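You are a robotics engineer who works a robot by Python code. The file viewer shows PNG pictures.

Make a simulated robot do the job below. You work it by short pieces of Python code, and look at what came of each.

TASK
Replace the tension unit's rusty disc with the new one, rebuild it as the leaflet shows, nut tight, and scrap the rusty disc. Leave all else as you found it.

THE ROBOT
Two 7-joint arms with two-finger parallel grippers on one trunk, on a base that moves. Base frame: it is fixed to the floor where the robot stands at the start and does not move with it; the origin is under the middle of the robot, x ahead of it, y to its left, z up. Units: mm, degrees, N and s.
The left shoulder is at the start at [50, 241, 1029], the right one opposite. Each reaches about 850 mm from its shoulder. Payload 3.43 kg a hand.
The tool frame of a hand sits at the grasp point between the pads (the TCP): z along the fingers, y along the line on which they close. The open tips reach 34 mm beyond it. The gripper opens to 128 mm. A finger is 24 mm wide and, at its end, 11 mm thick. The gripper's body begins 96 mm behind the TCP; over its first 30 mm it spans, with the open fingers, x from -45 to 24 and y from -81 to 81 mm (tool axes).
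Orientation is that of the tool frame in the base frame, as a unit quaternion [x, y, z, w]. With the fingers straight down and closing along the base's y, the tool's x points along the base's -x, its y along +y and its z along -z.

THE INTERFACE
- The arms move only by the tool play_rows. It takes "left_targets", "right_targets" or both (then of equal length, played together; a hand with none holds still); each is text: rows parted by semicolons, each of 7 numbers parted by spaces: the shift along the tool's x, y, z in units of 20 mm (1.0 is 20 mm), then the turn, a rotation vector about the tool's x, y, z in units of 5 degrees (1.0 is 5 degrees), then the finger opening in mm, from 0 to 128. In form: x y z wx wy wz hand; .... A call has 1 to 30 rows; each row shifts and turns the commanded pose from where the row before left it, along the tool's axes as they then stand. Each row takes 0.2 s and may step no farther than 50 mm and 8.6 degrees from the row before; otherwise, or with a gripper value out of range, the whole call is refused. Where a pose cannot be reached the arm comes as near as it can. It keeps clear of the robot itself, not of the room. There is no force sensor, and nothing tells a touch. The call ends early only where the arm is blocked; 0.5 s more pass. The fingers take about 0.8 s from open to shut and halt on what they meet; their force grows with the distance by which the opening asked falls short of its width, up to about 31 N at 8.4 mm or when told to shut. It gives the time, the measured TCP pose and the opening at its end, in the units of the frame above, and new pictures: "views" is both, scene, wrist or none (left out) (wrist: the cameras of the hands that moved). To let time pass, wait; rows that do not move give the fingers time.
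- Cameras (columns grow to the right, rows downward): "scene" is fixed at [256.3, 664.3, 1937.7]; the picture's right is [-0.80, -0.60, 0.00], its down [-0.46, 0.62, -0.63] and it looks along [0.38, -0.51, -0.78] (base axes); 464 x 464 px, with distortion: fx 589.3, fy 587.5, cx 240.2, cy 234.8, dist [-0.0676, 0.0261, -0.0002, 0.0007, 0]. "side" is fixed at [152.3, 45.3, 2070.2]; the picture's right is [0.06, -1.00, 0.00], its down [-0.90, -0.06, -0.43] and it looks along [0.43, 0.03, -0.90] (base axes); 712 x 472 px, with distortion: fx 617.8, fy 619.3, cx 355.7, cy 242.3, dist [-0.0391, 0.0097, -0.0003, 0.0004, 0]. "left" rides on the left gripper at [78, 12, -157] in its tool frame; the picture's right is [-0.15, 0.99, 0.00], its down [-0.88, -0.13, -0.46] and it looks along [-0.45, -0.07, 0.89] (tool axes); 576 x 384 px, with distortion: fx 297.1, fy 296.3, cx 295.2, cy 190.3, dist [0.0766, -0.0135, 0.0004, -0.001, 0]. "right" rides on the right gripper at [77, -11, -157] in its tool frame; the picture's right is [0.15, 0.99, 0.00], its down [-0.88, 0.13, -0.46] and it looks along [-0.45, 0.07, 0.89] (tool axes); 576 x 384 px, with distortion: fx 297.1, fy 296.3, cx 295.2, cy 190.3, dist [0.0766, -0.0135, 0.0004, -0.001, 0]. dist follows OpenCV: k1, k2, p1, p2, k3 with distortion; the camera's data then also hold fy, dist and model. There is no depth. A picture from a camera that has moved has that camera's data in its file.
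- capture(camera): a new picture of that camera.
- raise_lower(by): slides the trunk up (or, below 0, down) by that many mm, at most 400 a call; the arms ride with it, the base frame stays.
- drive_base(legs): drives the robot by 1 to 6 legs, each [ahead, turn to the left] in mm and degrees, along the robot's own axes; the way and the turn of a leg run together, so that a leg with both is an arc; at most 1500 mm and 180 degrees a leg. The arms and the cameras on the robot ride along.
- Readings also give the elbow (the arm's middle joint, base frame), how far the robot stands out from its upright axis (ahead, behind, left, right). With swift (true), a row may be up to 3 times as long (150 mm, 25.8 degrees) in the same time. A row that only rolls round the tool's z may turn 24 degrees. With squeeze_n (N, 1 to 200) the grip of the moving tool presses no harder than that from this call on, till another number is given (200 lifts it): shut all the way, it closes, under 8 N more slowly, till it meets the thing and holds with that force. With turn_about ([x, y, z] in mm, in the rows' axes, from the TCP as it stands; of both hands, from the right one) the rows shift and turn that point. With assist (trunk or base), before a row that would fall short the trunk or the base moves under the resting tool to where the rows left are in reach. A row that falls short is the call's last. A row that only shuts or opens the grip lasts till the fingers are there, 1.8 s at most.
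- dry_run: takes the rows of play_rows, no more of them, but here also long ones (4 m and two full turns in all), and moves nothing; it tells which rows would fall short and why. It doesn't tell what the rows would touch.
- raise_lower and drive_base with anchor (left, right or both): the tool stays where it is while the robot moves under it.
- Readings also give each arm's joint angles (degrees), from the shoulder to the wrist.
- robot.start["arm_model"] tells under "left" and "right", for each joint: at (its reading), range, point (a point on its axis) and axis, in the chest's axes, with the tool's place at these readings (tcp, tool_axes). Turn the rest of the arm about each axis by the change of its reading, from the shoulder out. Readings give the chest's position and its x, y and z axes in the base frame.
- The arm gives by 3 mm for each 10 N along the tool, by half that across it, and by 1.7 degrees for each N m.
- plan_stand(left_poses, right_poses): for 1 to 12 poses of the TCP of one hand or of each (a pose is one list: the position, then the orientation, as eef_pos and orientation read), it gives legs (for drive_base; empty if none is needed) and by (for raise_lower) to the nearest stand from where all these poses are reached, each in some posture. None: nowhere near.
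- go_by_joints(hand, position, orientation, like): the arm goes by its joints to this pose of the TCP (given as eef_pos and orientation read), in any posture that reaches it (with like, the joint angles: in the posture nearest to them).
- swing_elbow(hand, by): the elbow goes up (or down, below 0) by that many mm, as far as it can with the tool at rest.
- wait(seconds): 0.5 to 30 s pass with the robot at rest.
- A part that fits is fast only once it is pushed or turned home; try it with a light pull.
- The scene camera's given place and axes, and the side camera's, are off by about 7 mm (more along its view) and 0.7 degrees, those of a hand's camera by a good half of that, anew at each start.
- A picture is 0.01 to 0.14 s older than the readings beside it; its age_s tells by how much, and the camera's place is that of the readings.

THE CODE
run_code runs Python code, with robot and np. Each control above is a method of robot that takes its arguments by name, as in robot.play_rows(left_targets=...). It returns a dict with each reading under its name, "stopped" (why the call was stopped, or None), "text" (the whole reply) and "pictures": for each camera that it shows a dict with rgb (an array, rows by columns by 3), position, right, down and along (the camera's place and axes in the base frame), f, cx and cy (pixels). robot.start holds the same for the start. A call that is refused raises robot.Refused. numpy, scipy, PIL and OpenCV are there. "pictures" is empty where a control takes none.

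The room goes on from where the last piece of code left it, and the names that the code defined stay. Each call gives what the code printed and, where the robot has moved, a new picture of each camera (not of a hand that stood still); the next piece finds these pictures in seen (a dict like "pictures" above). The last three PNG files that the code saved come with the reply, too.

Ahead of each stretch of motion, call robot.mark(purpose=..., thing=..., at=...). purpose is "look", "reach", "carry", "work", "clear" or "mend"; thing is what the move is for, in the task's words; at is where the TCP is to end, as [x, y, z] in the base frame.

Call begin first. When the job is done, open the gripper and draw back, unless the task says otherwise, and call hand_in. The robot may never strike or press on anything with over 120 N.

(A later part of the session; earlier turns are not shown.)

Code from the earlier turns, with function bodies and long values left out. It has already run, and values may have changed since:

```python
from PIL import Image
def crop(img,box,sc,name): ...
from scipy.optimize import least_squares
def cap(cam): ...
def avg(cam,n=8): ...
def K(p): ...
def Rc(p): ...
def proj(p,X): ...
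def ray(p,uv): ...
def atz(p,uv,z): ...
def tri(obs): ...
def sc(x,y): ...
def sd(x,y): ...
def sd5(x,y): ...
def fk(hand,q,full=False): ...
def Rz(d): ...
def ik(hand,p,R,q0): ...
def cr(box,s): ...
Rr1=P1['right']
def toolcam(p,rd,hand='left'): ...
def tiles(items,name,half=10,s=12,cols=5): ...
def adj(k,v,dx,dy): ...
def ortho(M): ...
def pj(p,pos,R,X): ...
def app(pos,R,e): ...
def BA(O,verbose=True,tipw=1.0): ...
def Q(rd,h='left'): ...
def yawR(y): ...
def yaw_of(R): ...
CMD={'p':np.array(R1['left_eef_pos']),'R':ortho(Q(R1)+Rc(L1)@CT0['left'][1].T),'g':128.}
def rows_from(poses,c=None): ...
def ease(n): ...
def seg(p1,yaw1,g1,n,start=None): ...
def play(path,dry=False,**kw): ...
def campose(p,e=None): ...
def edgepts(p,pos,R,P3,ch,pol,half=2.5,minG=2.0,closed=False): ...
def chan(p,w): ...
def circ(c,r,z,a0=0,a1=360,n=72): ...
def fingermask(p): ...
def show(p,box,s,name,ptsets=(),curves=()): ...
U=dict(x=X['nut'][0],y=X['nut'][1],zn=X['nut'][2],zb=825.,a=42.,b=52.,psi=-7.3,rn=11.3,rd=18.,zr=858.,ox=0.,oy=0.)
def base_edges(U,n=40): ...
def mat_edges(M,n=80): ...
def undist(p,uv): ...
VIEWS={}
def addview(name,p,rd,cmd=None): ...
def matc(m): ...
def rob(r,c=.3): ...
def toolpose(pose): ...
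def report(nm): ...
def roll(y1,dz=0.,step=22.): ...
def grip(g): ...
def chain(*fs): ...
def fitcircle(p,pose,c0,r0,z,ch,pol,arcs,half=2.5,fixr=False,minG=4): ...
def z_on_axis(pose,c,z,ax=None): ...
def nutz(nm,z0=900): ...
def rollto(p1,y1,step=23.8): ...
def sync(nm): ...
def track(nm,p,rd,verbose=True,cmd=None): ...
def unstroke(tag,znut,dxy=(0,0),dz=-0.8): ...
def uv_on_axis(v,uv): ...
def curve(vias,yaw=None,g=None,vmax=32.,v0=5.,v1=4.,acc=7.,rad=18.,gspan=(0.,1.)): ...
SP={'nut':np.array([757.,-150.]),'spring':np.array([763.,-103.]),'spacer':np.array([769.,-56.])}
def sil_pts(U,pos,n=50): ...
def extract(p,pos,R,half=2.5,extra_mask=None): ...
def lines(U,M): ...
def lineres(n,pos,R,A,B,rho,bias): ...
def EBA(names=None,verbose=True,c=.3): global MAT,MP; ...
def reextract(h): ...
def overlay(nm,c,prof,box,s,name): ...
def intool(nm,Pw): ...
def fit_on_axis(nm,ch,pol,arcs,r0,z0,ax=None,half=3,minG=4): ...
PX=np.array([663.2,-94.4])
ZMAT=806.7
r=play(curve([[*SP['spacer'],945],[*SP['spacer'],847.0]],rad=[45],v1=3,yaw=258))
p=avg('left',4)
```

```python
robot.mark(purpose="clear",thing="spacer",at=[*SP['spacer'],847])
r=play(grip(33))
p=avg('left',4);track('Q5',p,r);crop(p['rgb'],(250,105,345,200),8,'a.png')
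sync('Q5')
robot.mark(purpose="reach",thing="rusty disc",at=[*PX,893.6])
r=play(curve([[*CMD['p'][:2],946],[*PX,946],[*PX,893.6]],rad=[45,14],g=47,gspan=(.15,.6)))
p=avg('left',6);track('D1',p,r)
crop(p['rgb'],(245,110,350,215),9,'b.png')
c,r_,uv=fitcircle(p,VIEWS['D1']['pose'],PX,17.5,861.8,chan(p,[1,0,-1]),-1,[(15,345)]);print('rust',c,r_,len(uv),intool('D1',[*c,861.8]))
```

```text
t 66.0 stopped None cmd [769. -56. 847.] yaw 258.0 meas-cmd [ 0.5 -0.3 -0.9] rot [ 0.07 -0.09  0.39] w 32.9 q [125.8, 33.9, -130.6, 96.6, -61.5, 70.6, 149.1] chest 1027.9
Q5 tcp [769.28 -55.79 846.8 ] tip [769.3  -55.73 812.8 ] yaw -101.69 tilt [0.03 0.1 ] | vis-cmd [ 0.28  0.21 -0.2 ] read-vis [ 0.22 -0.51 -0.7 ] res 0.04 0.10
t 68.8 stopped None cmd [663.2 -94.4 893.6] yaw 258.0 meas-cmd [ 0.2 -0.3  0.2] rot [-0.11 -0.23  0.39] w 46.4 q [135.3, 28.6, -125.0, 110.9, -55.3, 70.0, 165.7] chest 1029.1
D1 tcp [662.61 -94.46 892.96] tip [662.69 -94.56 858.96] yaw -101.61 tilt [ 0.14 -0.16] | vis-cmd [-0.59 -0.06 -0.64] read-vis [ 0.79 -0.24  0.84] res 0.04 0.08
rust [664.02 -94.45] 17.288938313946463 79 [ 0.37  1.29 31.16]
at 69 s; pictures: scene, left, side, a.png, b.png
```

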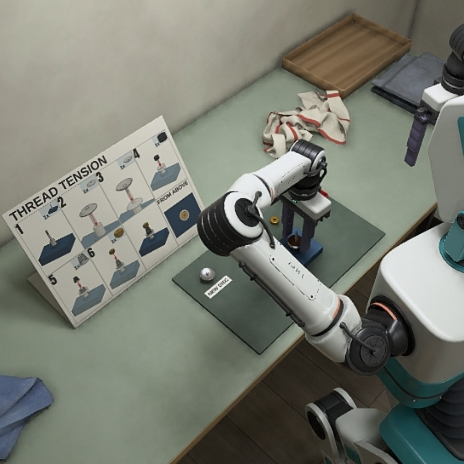

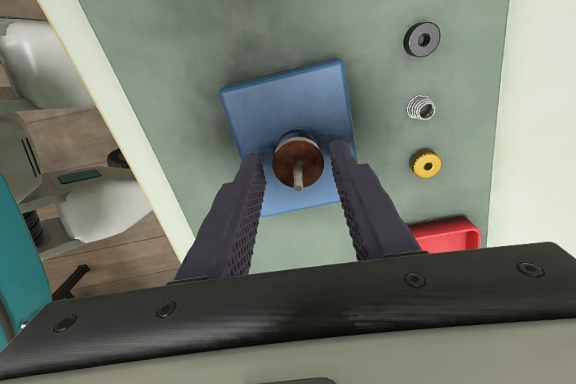

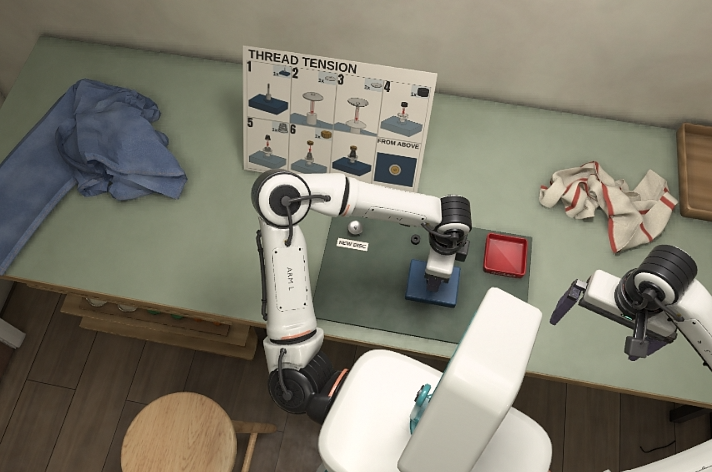

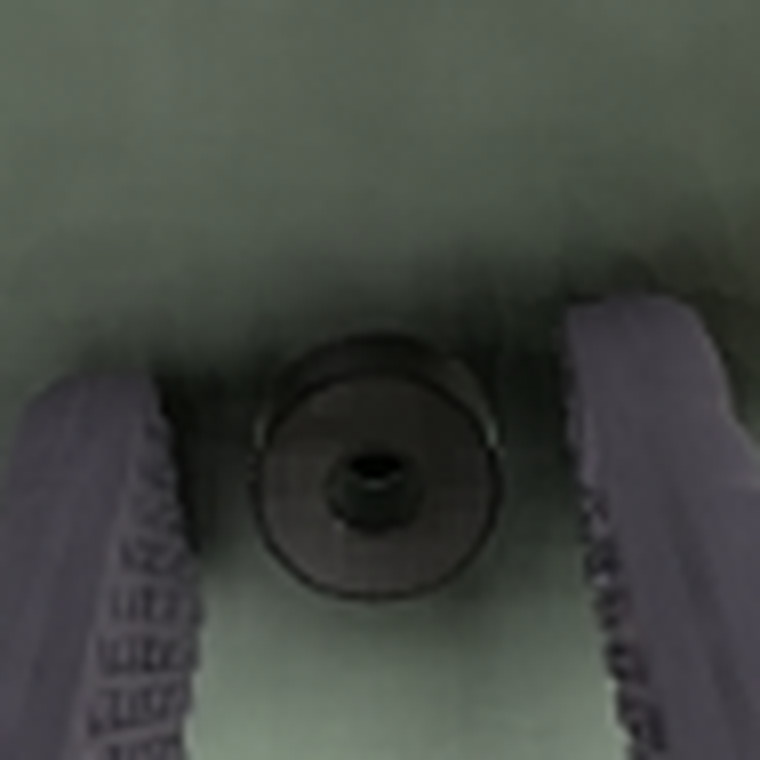

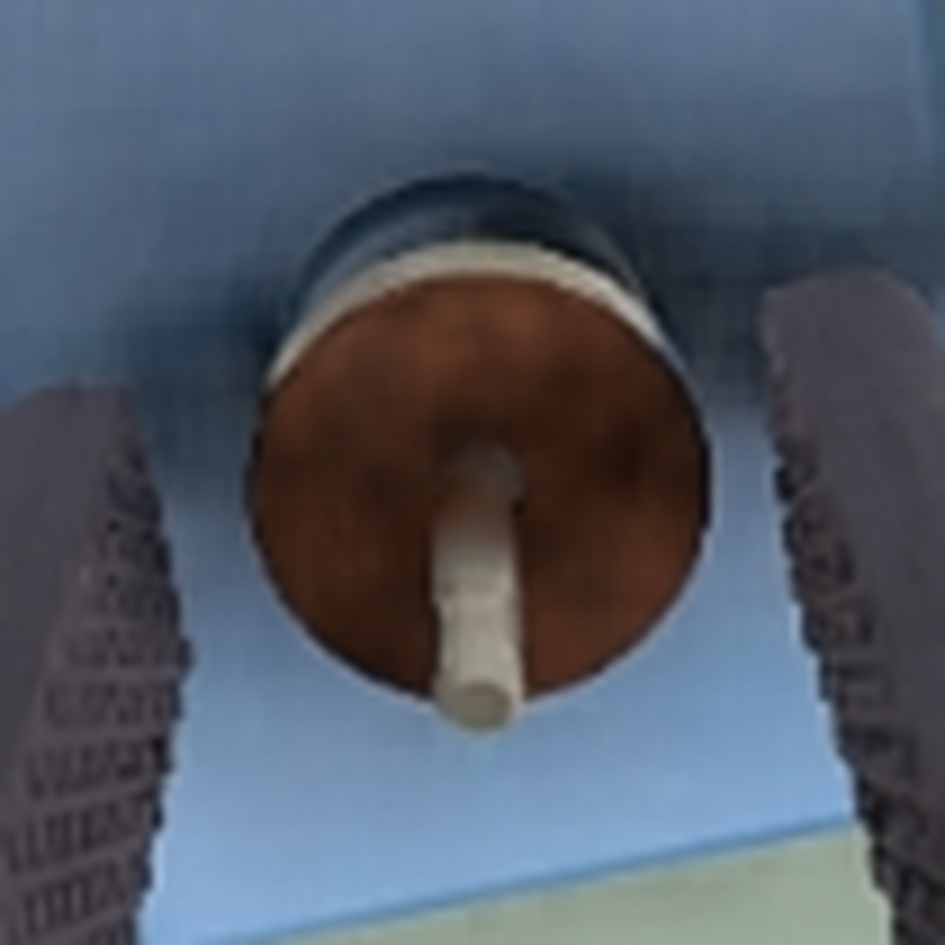

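```python
r=play(grip(0),squeeze_n=12)
p=avg('left',4);track('D2',p,r);crop(p['rgb'],(245,110,350,215),8,'a.png')
if 31<r['left_width']<37:
    CMD['p']=np.array([662.61,-94.46,892.96])
    robot.mark(purpose="carry",thing="rusty disc",at=[738,-250,850])
    r=play(curve([[662.9,-94.5,942]],vmax=13,v0=3,v1=7,acc=4))
    p=avg('left',6);track('D3',p,r)
    crop(p['rgb'],(245,100,350,205),8,'b.png')
    rr=avg('right',4);crop(rr['rgb'],(462,140,552,225),9,'c.png')
```

```text
t 69.9 stopped None cmd [663.2 -94.4 893.6] yaw 258.0 meas-cmd [ 0.3 -0.3  0.3] rot [-0.11 -0.23  0.39] w 34.7 q [135.3, 28.6, -125.0, 110.9, -55.3, 70.0, 165.7] chest 1029.1
D2 tcp [662.65 -94.57 893.3 ] tip [662.74 -94.69 859.3 ] yaw -101.62 tilt [ 0.14 -0.2 ] | vis-cmd [-0.55 -0.17 -0.3 ] read-vis [ 0.85 -0.13  0.6 ] res 0.04 0.08
t 71.6 stopped None cmd [662.9 -94.5 942. ] yaw 258.0 meas-cmd [ 0.3 -0.6  0.5] rot [0.25 0.06 0.39] w 34.7 q [138.8, 28.8, -121.6, 106.4, -50.3, 77.4, 162.8] chest 1029.1
D3 tcp [663.62 -95.77 943.06] tip [663.55 -95.71 909.06] yaw -101.65 tilt [-0.12  0.11] | vis-cmd [ 0.72 -1.27  1.06] read-vis [-0.42  0.67 -0.56] res 0.04 0.08
at 72 s; pictures: scene, left, side, a.png, b.png, c.png
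```

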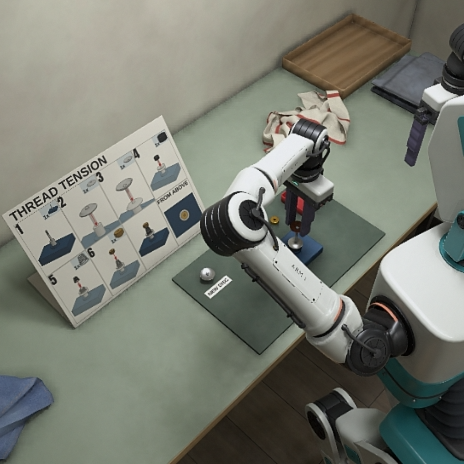

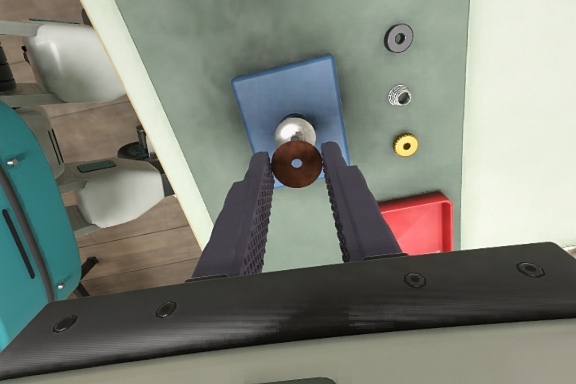

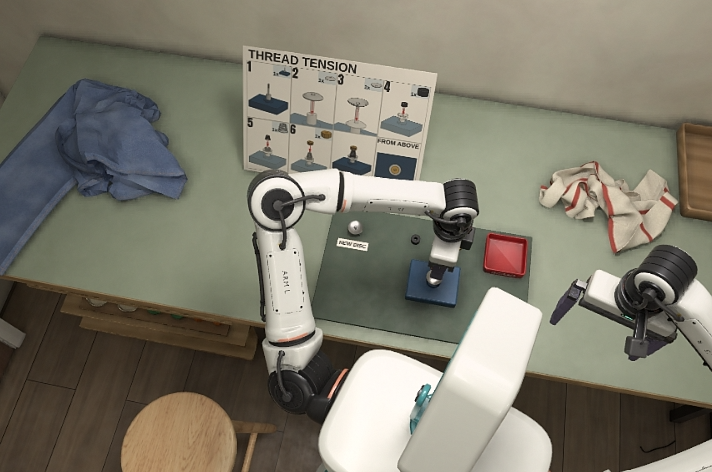

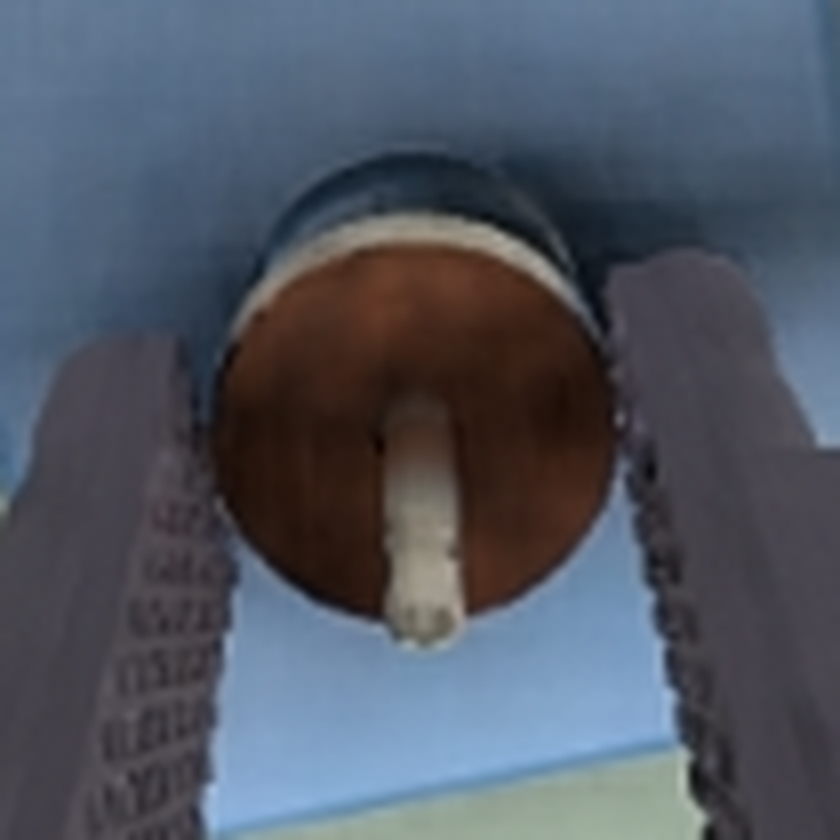

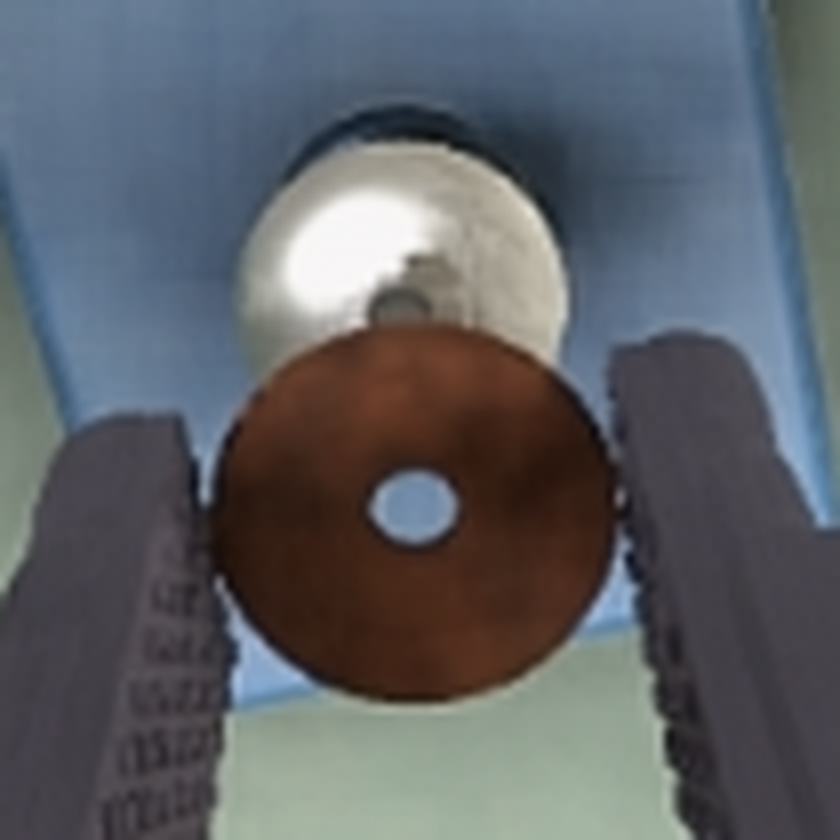

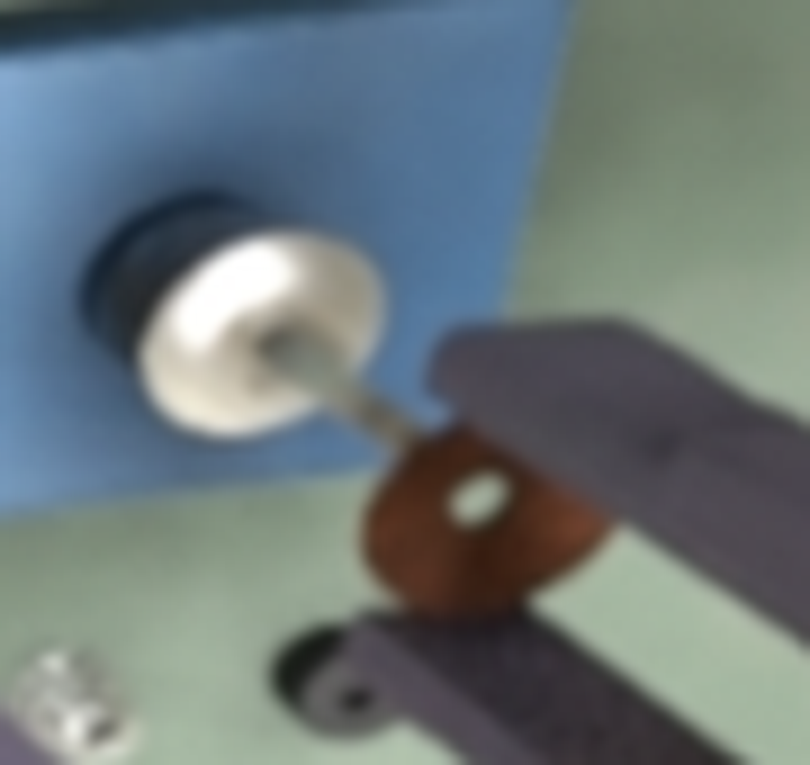

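```python
T=dict(x=742.,y=-256.,z=828.,h=43.)
def sq(T,z,h,n=12):
    cs=[np.array([T['x'],T['y'],z])+Rz(U['psi'])@np.array(v) for v in[(h,h,0),(-h,h,0),(-h,-h,0),(h,-h,0),(h,h,0)]]
    return np.vstack([np.linspace(cs[i],cs[i+1],n) for i in range(4)])
ims=[]
for nm,box,s in[('L1',(195,132,305,235),7),('D3',(365,175,475,278),7)]:
    v=VIEWS[nm];show(v['p'],box,s,'t.png',curves=[(pj(v['p'],*v['pose'],sq(T,828,43)),'yellow'),(pj(v['p'],*v['pose'],sq(T,809,40)),'cyan')]);ims.append(np.array(Image.open('t.png')))
Image.fromarray(np.hstack(ims)).save('a.png')
Image.fromarray(Rr1['rgb']).crop((345,192,420,262)).resize((900,840),Image.LANCZOS).rotate(180).save('b.png')
```

```text
at 72 s; pictures: t.png, a.png, b.png
```

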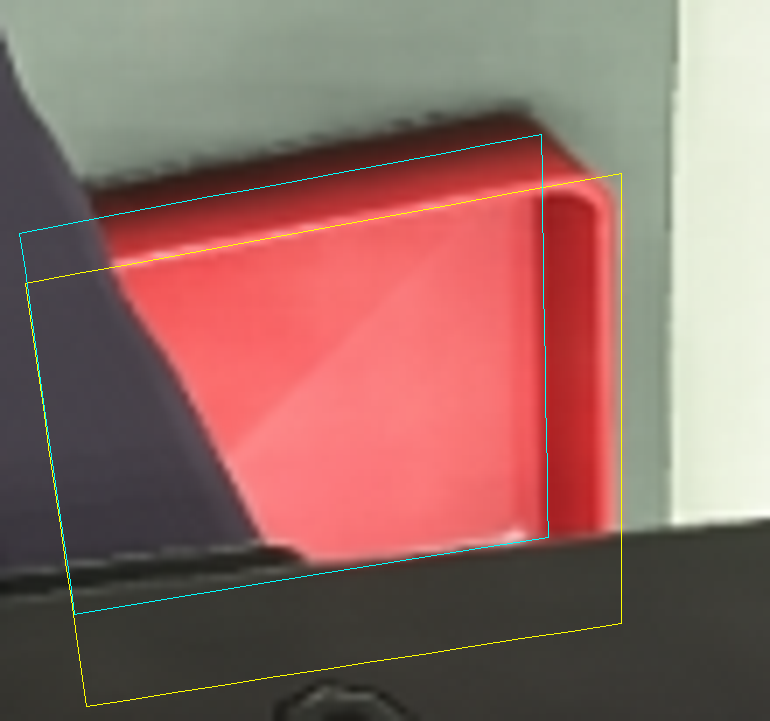

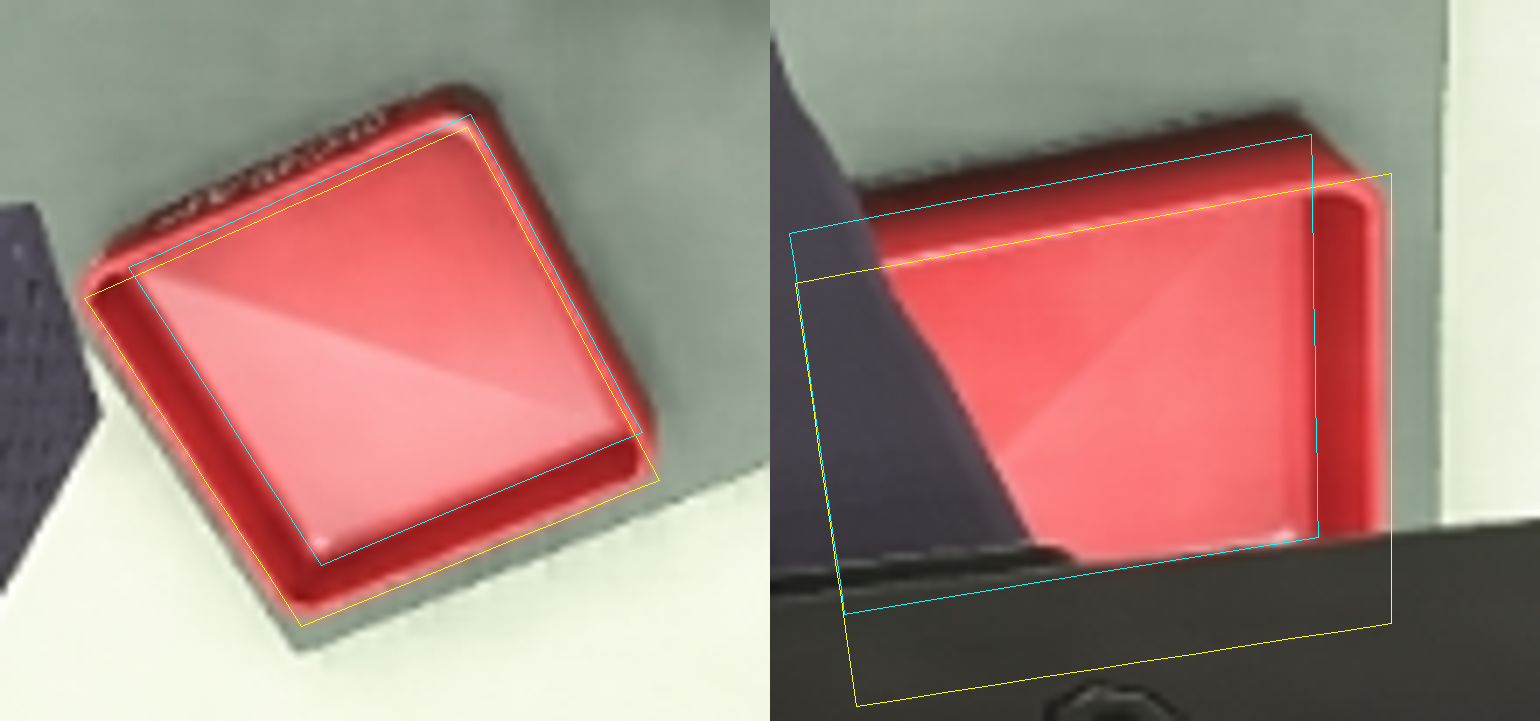

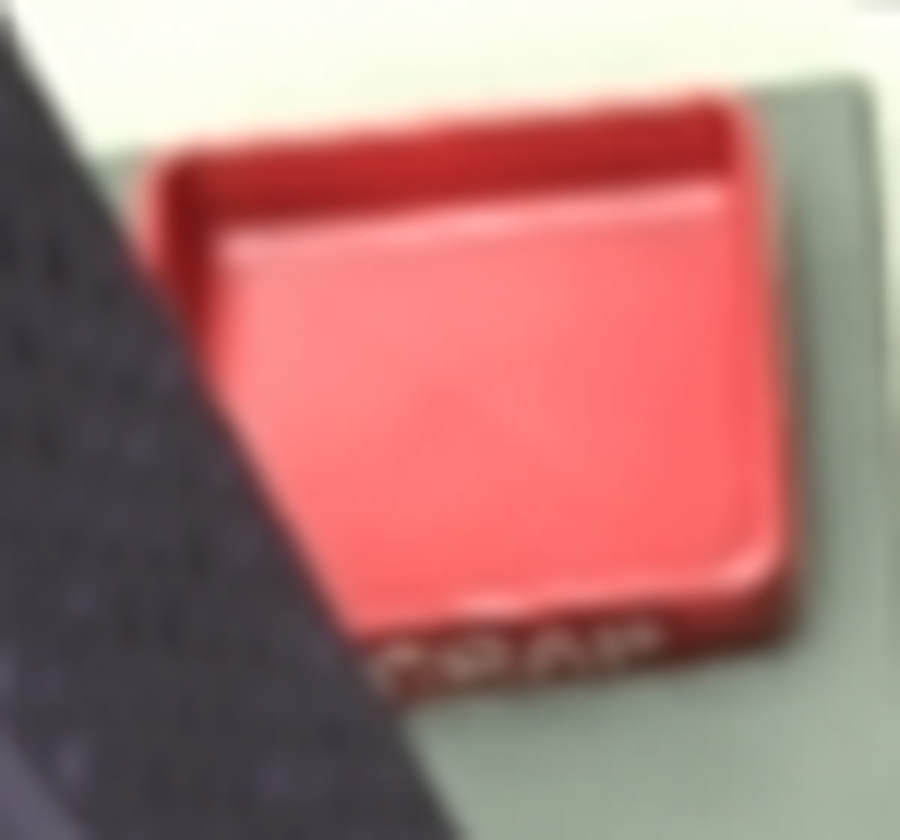

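```python
sync('D3')
path=curve([[739.5,-255,944],[739.5,-255,847.6]],rad=[50],v1=3,yaw=262)
play(path,dry=True)
r=play(path)
p=avg('left',4);track('D4',p,r)
crop(p['rgb'],(200,70,400,260),5,'b.png')
```

```text
every row is in reach
t 74.4 stopped None cmd [ 739.5 -255.   847.6] yaw 262.0 meas-cmd [ 0.7  0.6 -1.3] rot [-0.1  -0.24 -0.03] w 34.7 q [114.9, 1.0, -123.0, 65.0, -52.7, 74.4, 157.0] chest 1029.1
D4 tcp [ 740.28 -253.49  846.21] tip [ 740.43 -253.6   812.21] yaw -97.99 tilt [ 0.26 -0.2 ] | vis-cmd [ 0.78  1.51 -1.39] read-vis [-0.08 -0.91  0.09] res 0.00 0.11
at 74 s; pictures: scene, left, side, b.png
```

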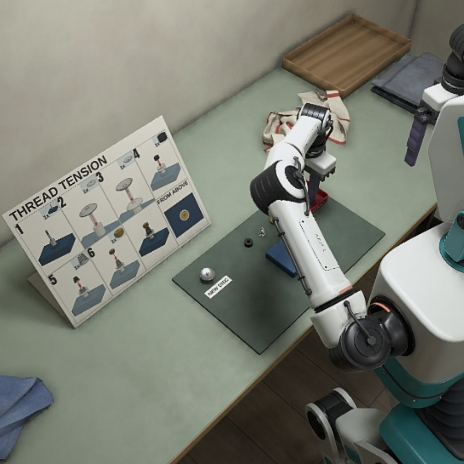

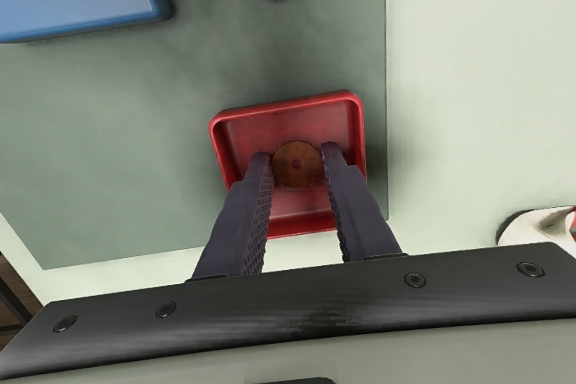

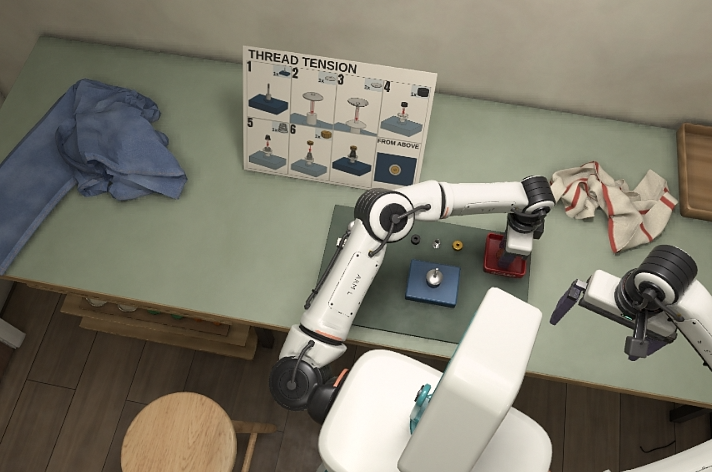

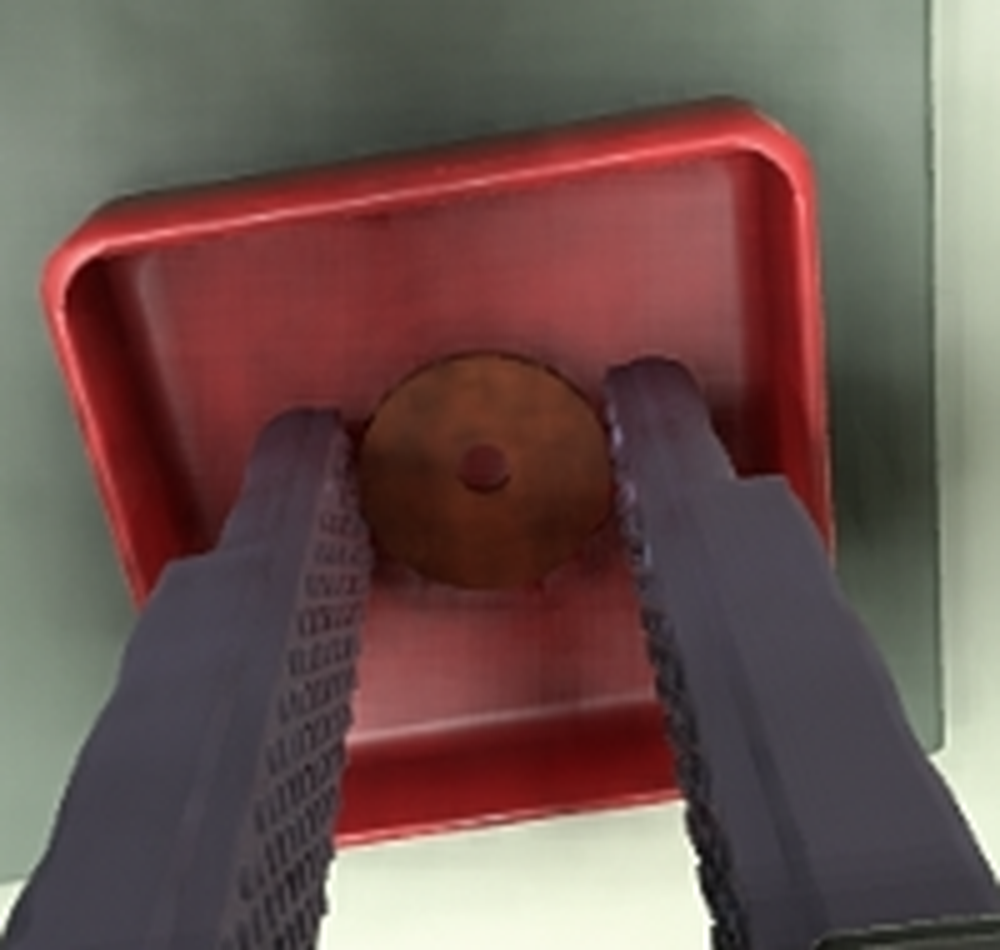

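```python
robot.mark(purpose="clear",thing="rusty disc",at=[740,-254,847])
r=play(grip(42))
p=avg('left',4);track('D5',p,r);crop(p['rgb'],(200,70,400,260),4,'b.png')
def raysof(nm,c,z): 
    pos=VIEWS[nm]['pose'][0];d=np.r_[c,z]-pos;return pos,d/np.linalg.norm(d)
rays=[]
for nm in['L1','L5','L4']:
    v=VIEWS[nm];f=v['p']['f32']
    c,r_,uv=fitcircle(v['p'],v['pose'],(786.3,81.3),17.5,821.5,chan(v['p'],[1,0,0]),1,[(0,356)],half=3,minG=10);print(nm,c,r_,len(uv));rays.append(raysof(nm,c,821.5))
A=sum(np.eye(3)-np.outer(d,d) for o,d in rays);b=sum((np.eye(3)-np.outer(d,d))@o for o,d in rays);ND=np.linalg.solve(A,b);print(ND,[np.linalg.norm(np.cross(ND-o,d)) for o,d in rays])
ims=[]
for nm in['L1','L5','L4']:
    v=VIEWS[nm];u=pj(v['p'],*v['pose'],ND)[0].astype(int);box=(u[0]-30,u[1]-30,u[0]+30,u[1]+30)
    overlay(nm,ND[:2],[(17.5,ND[2],'yellow'),(4,ND[2]-3.5,'cyan'),(4,ND[2]+3.5,'red')],box,9,'t.png');ims.append(np.array(Image.open('t.png')))
Image.fromarray(np.hstack(ims)).save('a.png')
```

```text
t 75.5 stopped None cmd [ 739.5 -255.   847.6] yaw 262.0 meas-cmd [ 0.8  0.4 -1.4] rot [ 0.25  0.06 -0.03] w 44.8 q [114.6, 0.6, -123.0, 64.2, -52.5, 75.2, 156.6] chest 1029.1
D5 tcp [ 740.39 -254.06  845.98] tip [ 740.34 -253.88  811.98] yaw -98.06 tilt [-0.09  0.3 ] | vis-cmd [ 0.89  0.94 -1.62] read-vis [-0.09 -0.54  0.22] res 0.00 0.13
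L1 [787.47  80.94] 16.715762011831 22
L5 [787.01  84.75] 17.910094226716772 35
L4 [792.26  83.29] 22.005231356591473 13
[784.52  77.85 829.87] [np.float64(0.933860442620479), np.float64(1.1955091010172847), np.float64(2.1181885573852286)]
at 76 s; pictures: scene, left, side, b.png, t.png, a.png
```

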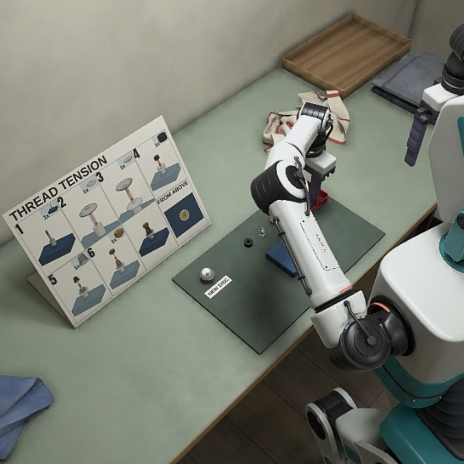

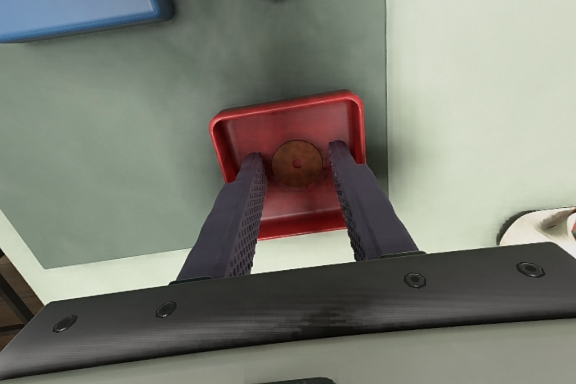

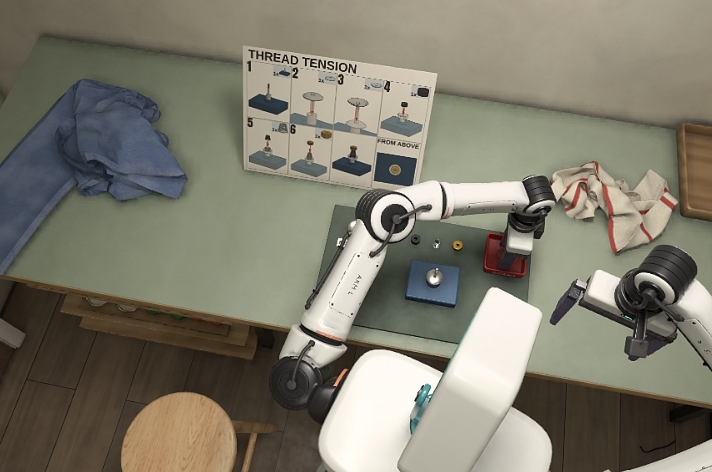

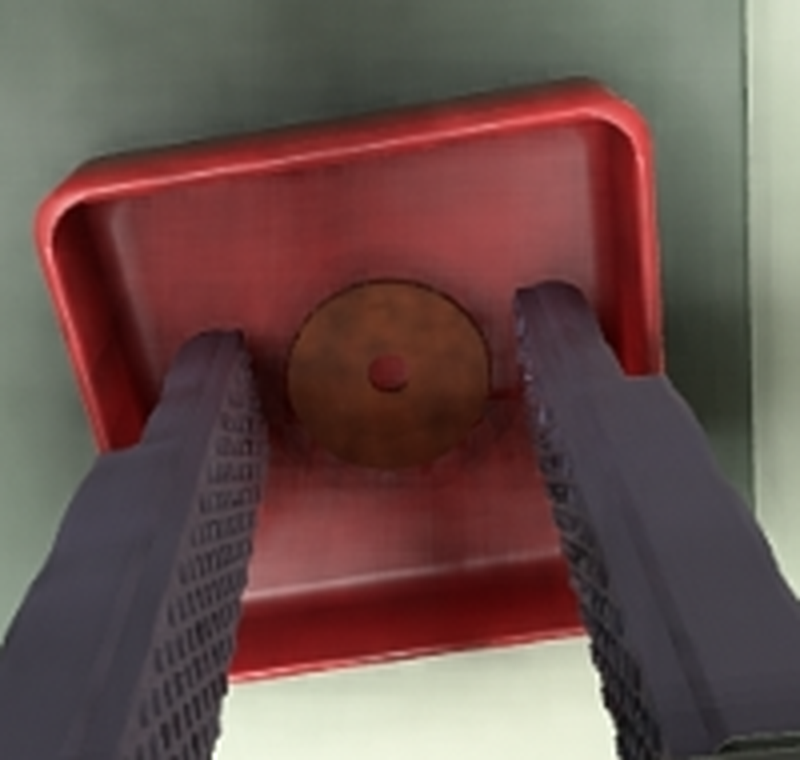

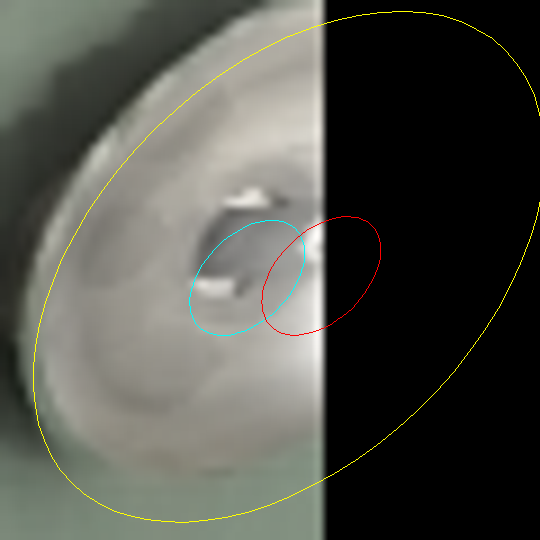

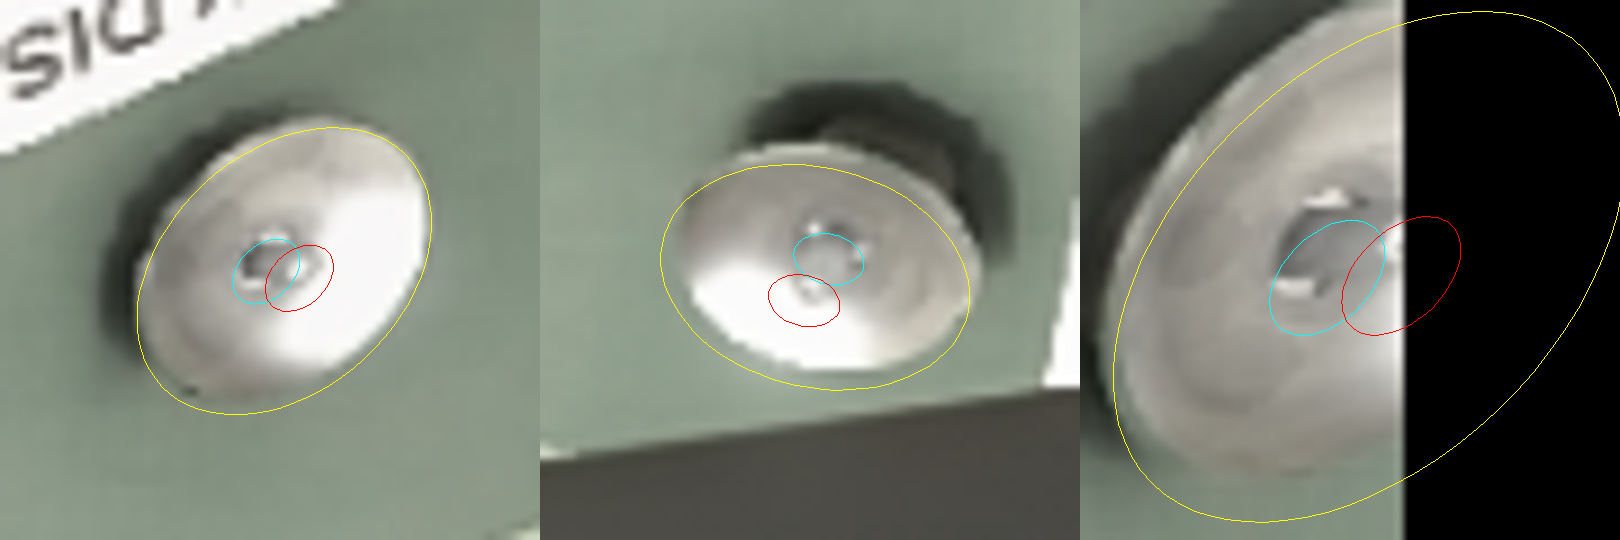

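```python
def ndfit(names,c0,z0):
    for it in range(2):
        Ws=[]
        for nm in names:
            v=VIEWS[nm];c,r_,uv=fitcircle(v['p'],v['pose'],c0,17.4,z0,chan(v['p'],[1.3,-1,0]),-1,[(0,356)],half=3,minG=3);Ws.append((v['pose'][0],undist(v['p'],uv)@v['pose'][1].T))
        def f(x): return np.concatenate([rob(np.linalg.norm((o+d*((x[2]-o[2])/d[:,2])[:,None])[:,:2]-x[:2],axis=1)-x[3]) for o,d in Ws])
        s=least_squares(f,np.r_[c0,z0,17.4]);c0=s.x[:2];z0=s.x[2]
    print(s.x,[len(d) for o,d in Ws],np.median(np.abs(s.fun)));return s.x
ND=ndfit(['L1','L5','L4'],(786.3,81.3),822)[:3]
ims=[]
for nm in['L1','L5','L4']:
    v=VIEWS[nm];u=pj(v['p'],*v['pose'],ND)[0].astype(int);box=(u[0]-30,u[1]-30,u[0]+30,u[1]+30)
    overlay(nm,ND[:2],[(17.5,ND[2],'yellow'),(4,ND[2]-3.5,'cyan'),(4,ND[2]+3.5,'red'),(15,ZMAT,'white')],box,9,'t.png');ims.append(np.array(Image.open('t.png')))
Image.fromarray(np.hstack(ims)).save('a.png')
```

```text
[786.41  82.16 821.56  17.54] [89, 82, 41] 0.21790531651107353
at 76 s; pictures: t.png, a.png
```

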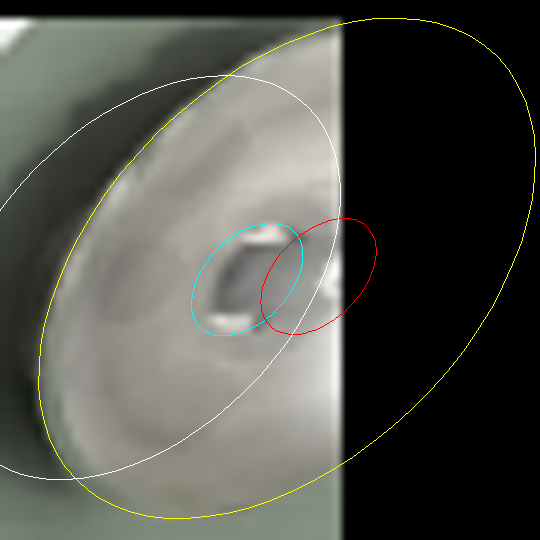

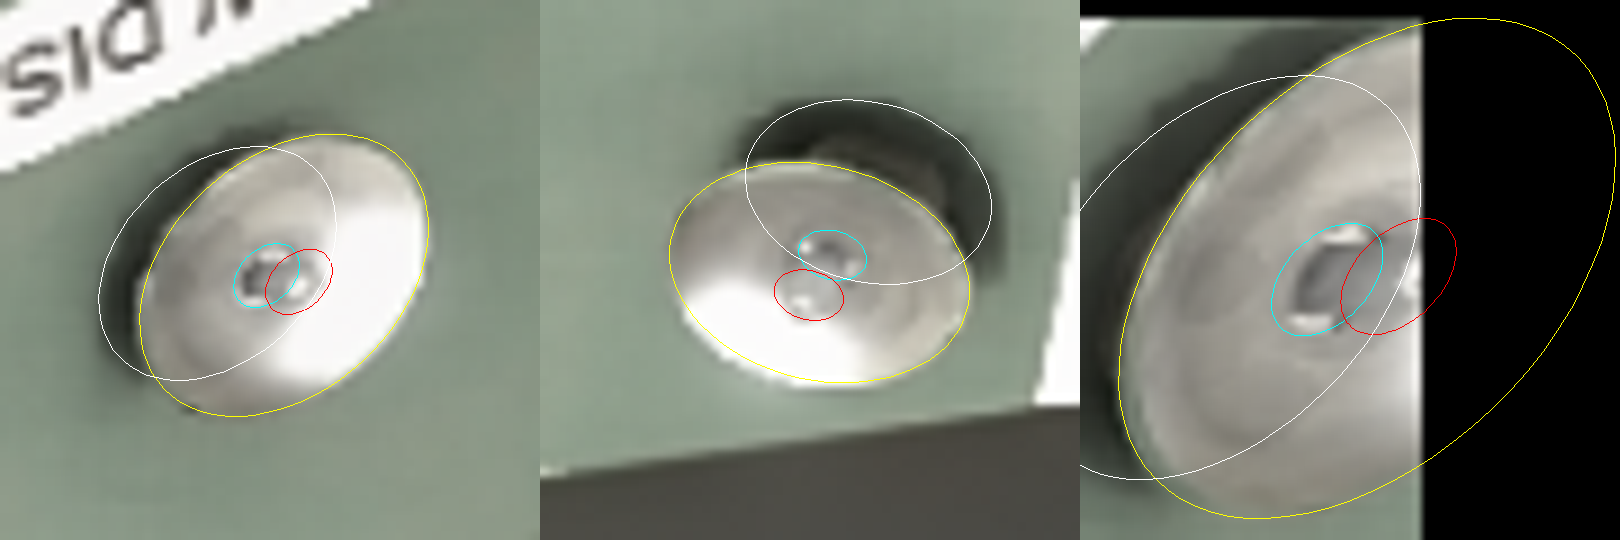

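```python
sync('D5')
robot.mark(purpose="reach",thing="new disc",at=[786.3,82.2,853.3])
path=curve([[*CMD['p'][:2],905],[786.3,82.2,905],[786.3,82.2,854.0]],rad=[34,30],g=50,gspan=(.2,.6),vmax=42,acc=8,v1=3)
print(len(path));play(path,dry=True)
r=play(path)
p=avg('left',6);track('E1',p,r)
crop(p['rgb'],(245,110,350,215),9,'b.png')
v=VIEWS['E1'];c,r_,uv=fitcircle(p,v['pose'],ND[:2],17.5,ND[2],chan(p,[1.3,-1,0]),-1,[(0,356)],half=4,minG=3);print(c,r_,len(uv),intool('E1',[*c,ND[2]]))
```

```text
15
every row is in reach
t 78.9 stopped None cmd [786.3  82.2 854. ] yaw 262.0 meas-cmd [-2.6 -0.7  1.9] rot [ 0.24 -0.1  -0.03] w 49.7 q [124.6, 61.4, -122.4, 104.7, -75.2, 84.9, 143.6] chest 1028.8
E1 tcp [783.23  81.99 856.06] tip [783.27  81.97 822.06] yaw -98.02 tilt [ 0.07 -0.04] | vis-cmd [-3.07 -0.21  2.06] read-vis [ 0.47 -0.49 -0.16] res 0.00 0.09
[786.11  81.14] 17.059960445739744 87 [-0.42  2.93 34.5 ]
at 79 s; pictures: scene, left, side, b.png
```

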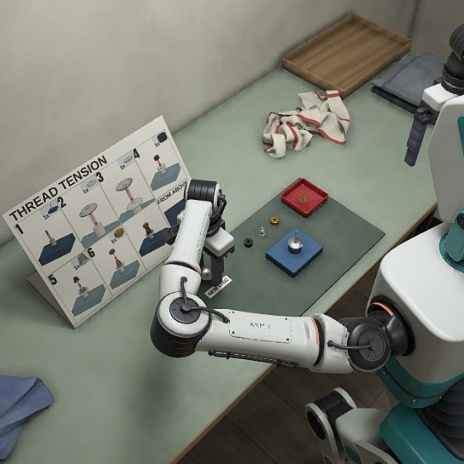

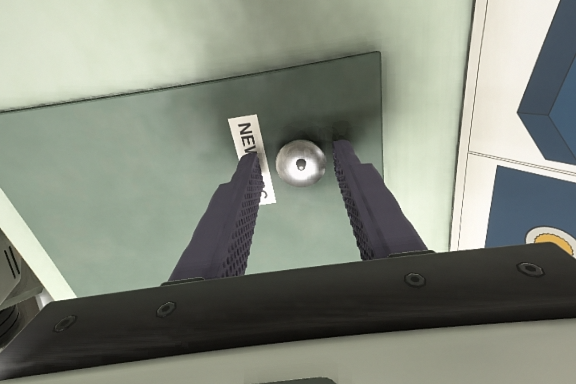

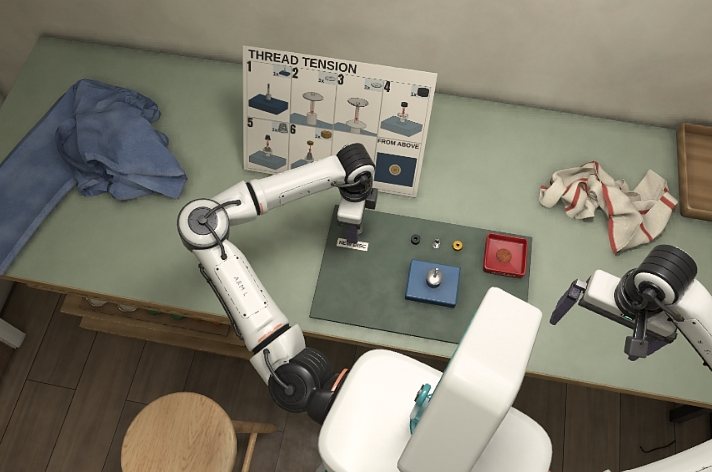

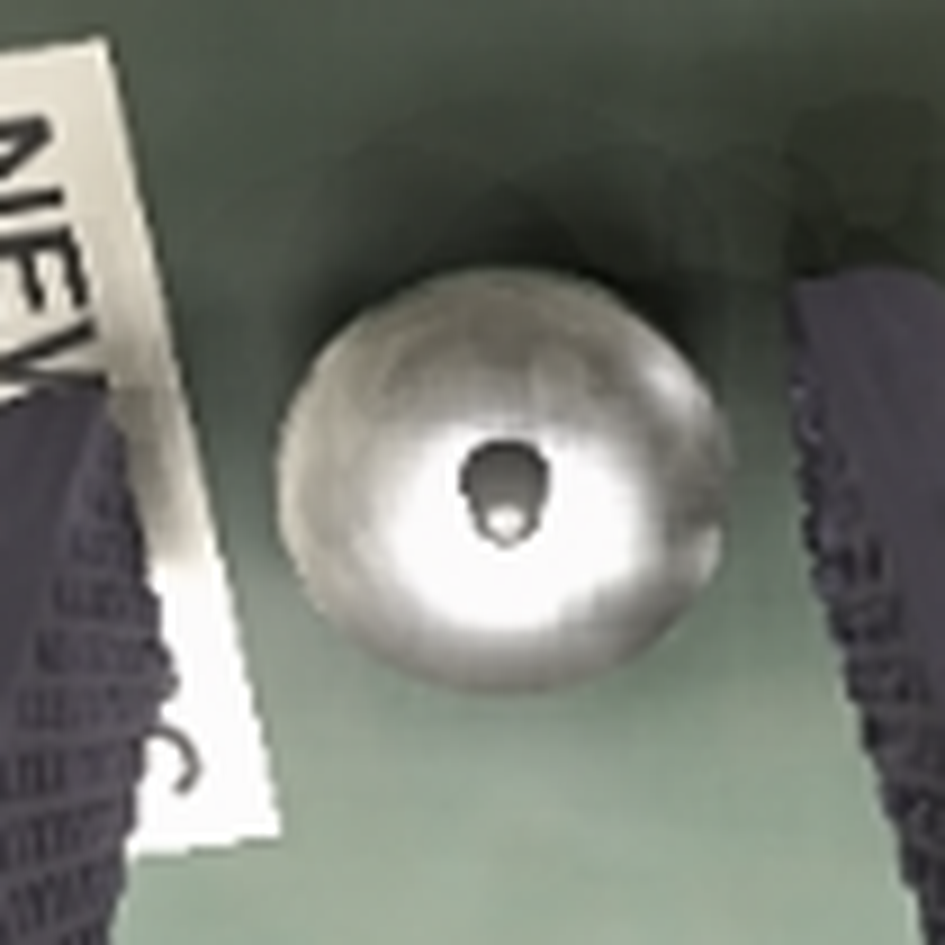

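```python
s=ndfit(['L1','L5','L4','E1'],ND[:2],ND[2]);ND=s[:3]
v=VIEWS['E1'];c,r_,uv=fitcircle(v['p'],v['pose'],ND[:2],17.3,ND[2],chan(v['p'],[1.3,-1,0]),-1,[(0,356)],half=3,minG=3);print(c,r_,intool('E1',[*c,ND[2]]))
sync('E1')
tgt=np.array([c[0]-0.35,c[1],ND[2]+31.3]);print(tgt)
r=play(seg(tgt,262,44,3))
p=avg('left',6);track('E2',p,r)
v=VIEWS['E2'];c,r_,uv=fitcircle(p,v['pose'],c,17.3,ND[2],chan(p,[1.3,-1,0]),-1,[(0,356)],half=3,minG=3);print(c,r_,intool('E2',[*c,ND[2]]))
crop(p['rgb'],(245,110,350,215),8,'b.png')
```

```text
[786.01  81.47 822.09  17.23] [89, 82, 42, 87] 0.2717481099736244
[786.16  81.34] 17.011648372327798 [-0.21  2.95 33.97]
[785.81  81.34 853.39]
t 80.0 stopped None cmd [785.81  81.34 853.39] yaw 262.0 meas-cmd [ 1.09  0.06 -1.59] rot [ 0.24 -0.1  -0.03] w 45.8 q [124.0, 61.1, -122.6, 104.2, -75.4, 84.4, 143.4] chest 1028.7
E2 tcp [785.57  81.24 852.16] tip [785.6   81.25 818.16] yaw -98.01 tilt [0.05 0.02] | vis-cmd [-0.24 -0.11 -1.23] read-vis [ 1.33  0.16 -0.36] res 0.00 0.09
[786.41  81.26] 17.15032219151352 [ 0.13  0.8  30.07]
at 80 s; pictures: scene, left, side, b.png
```

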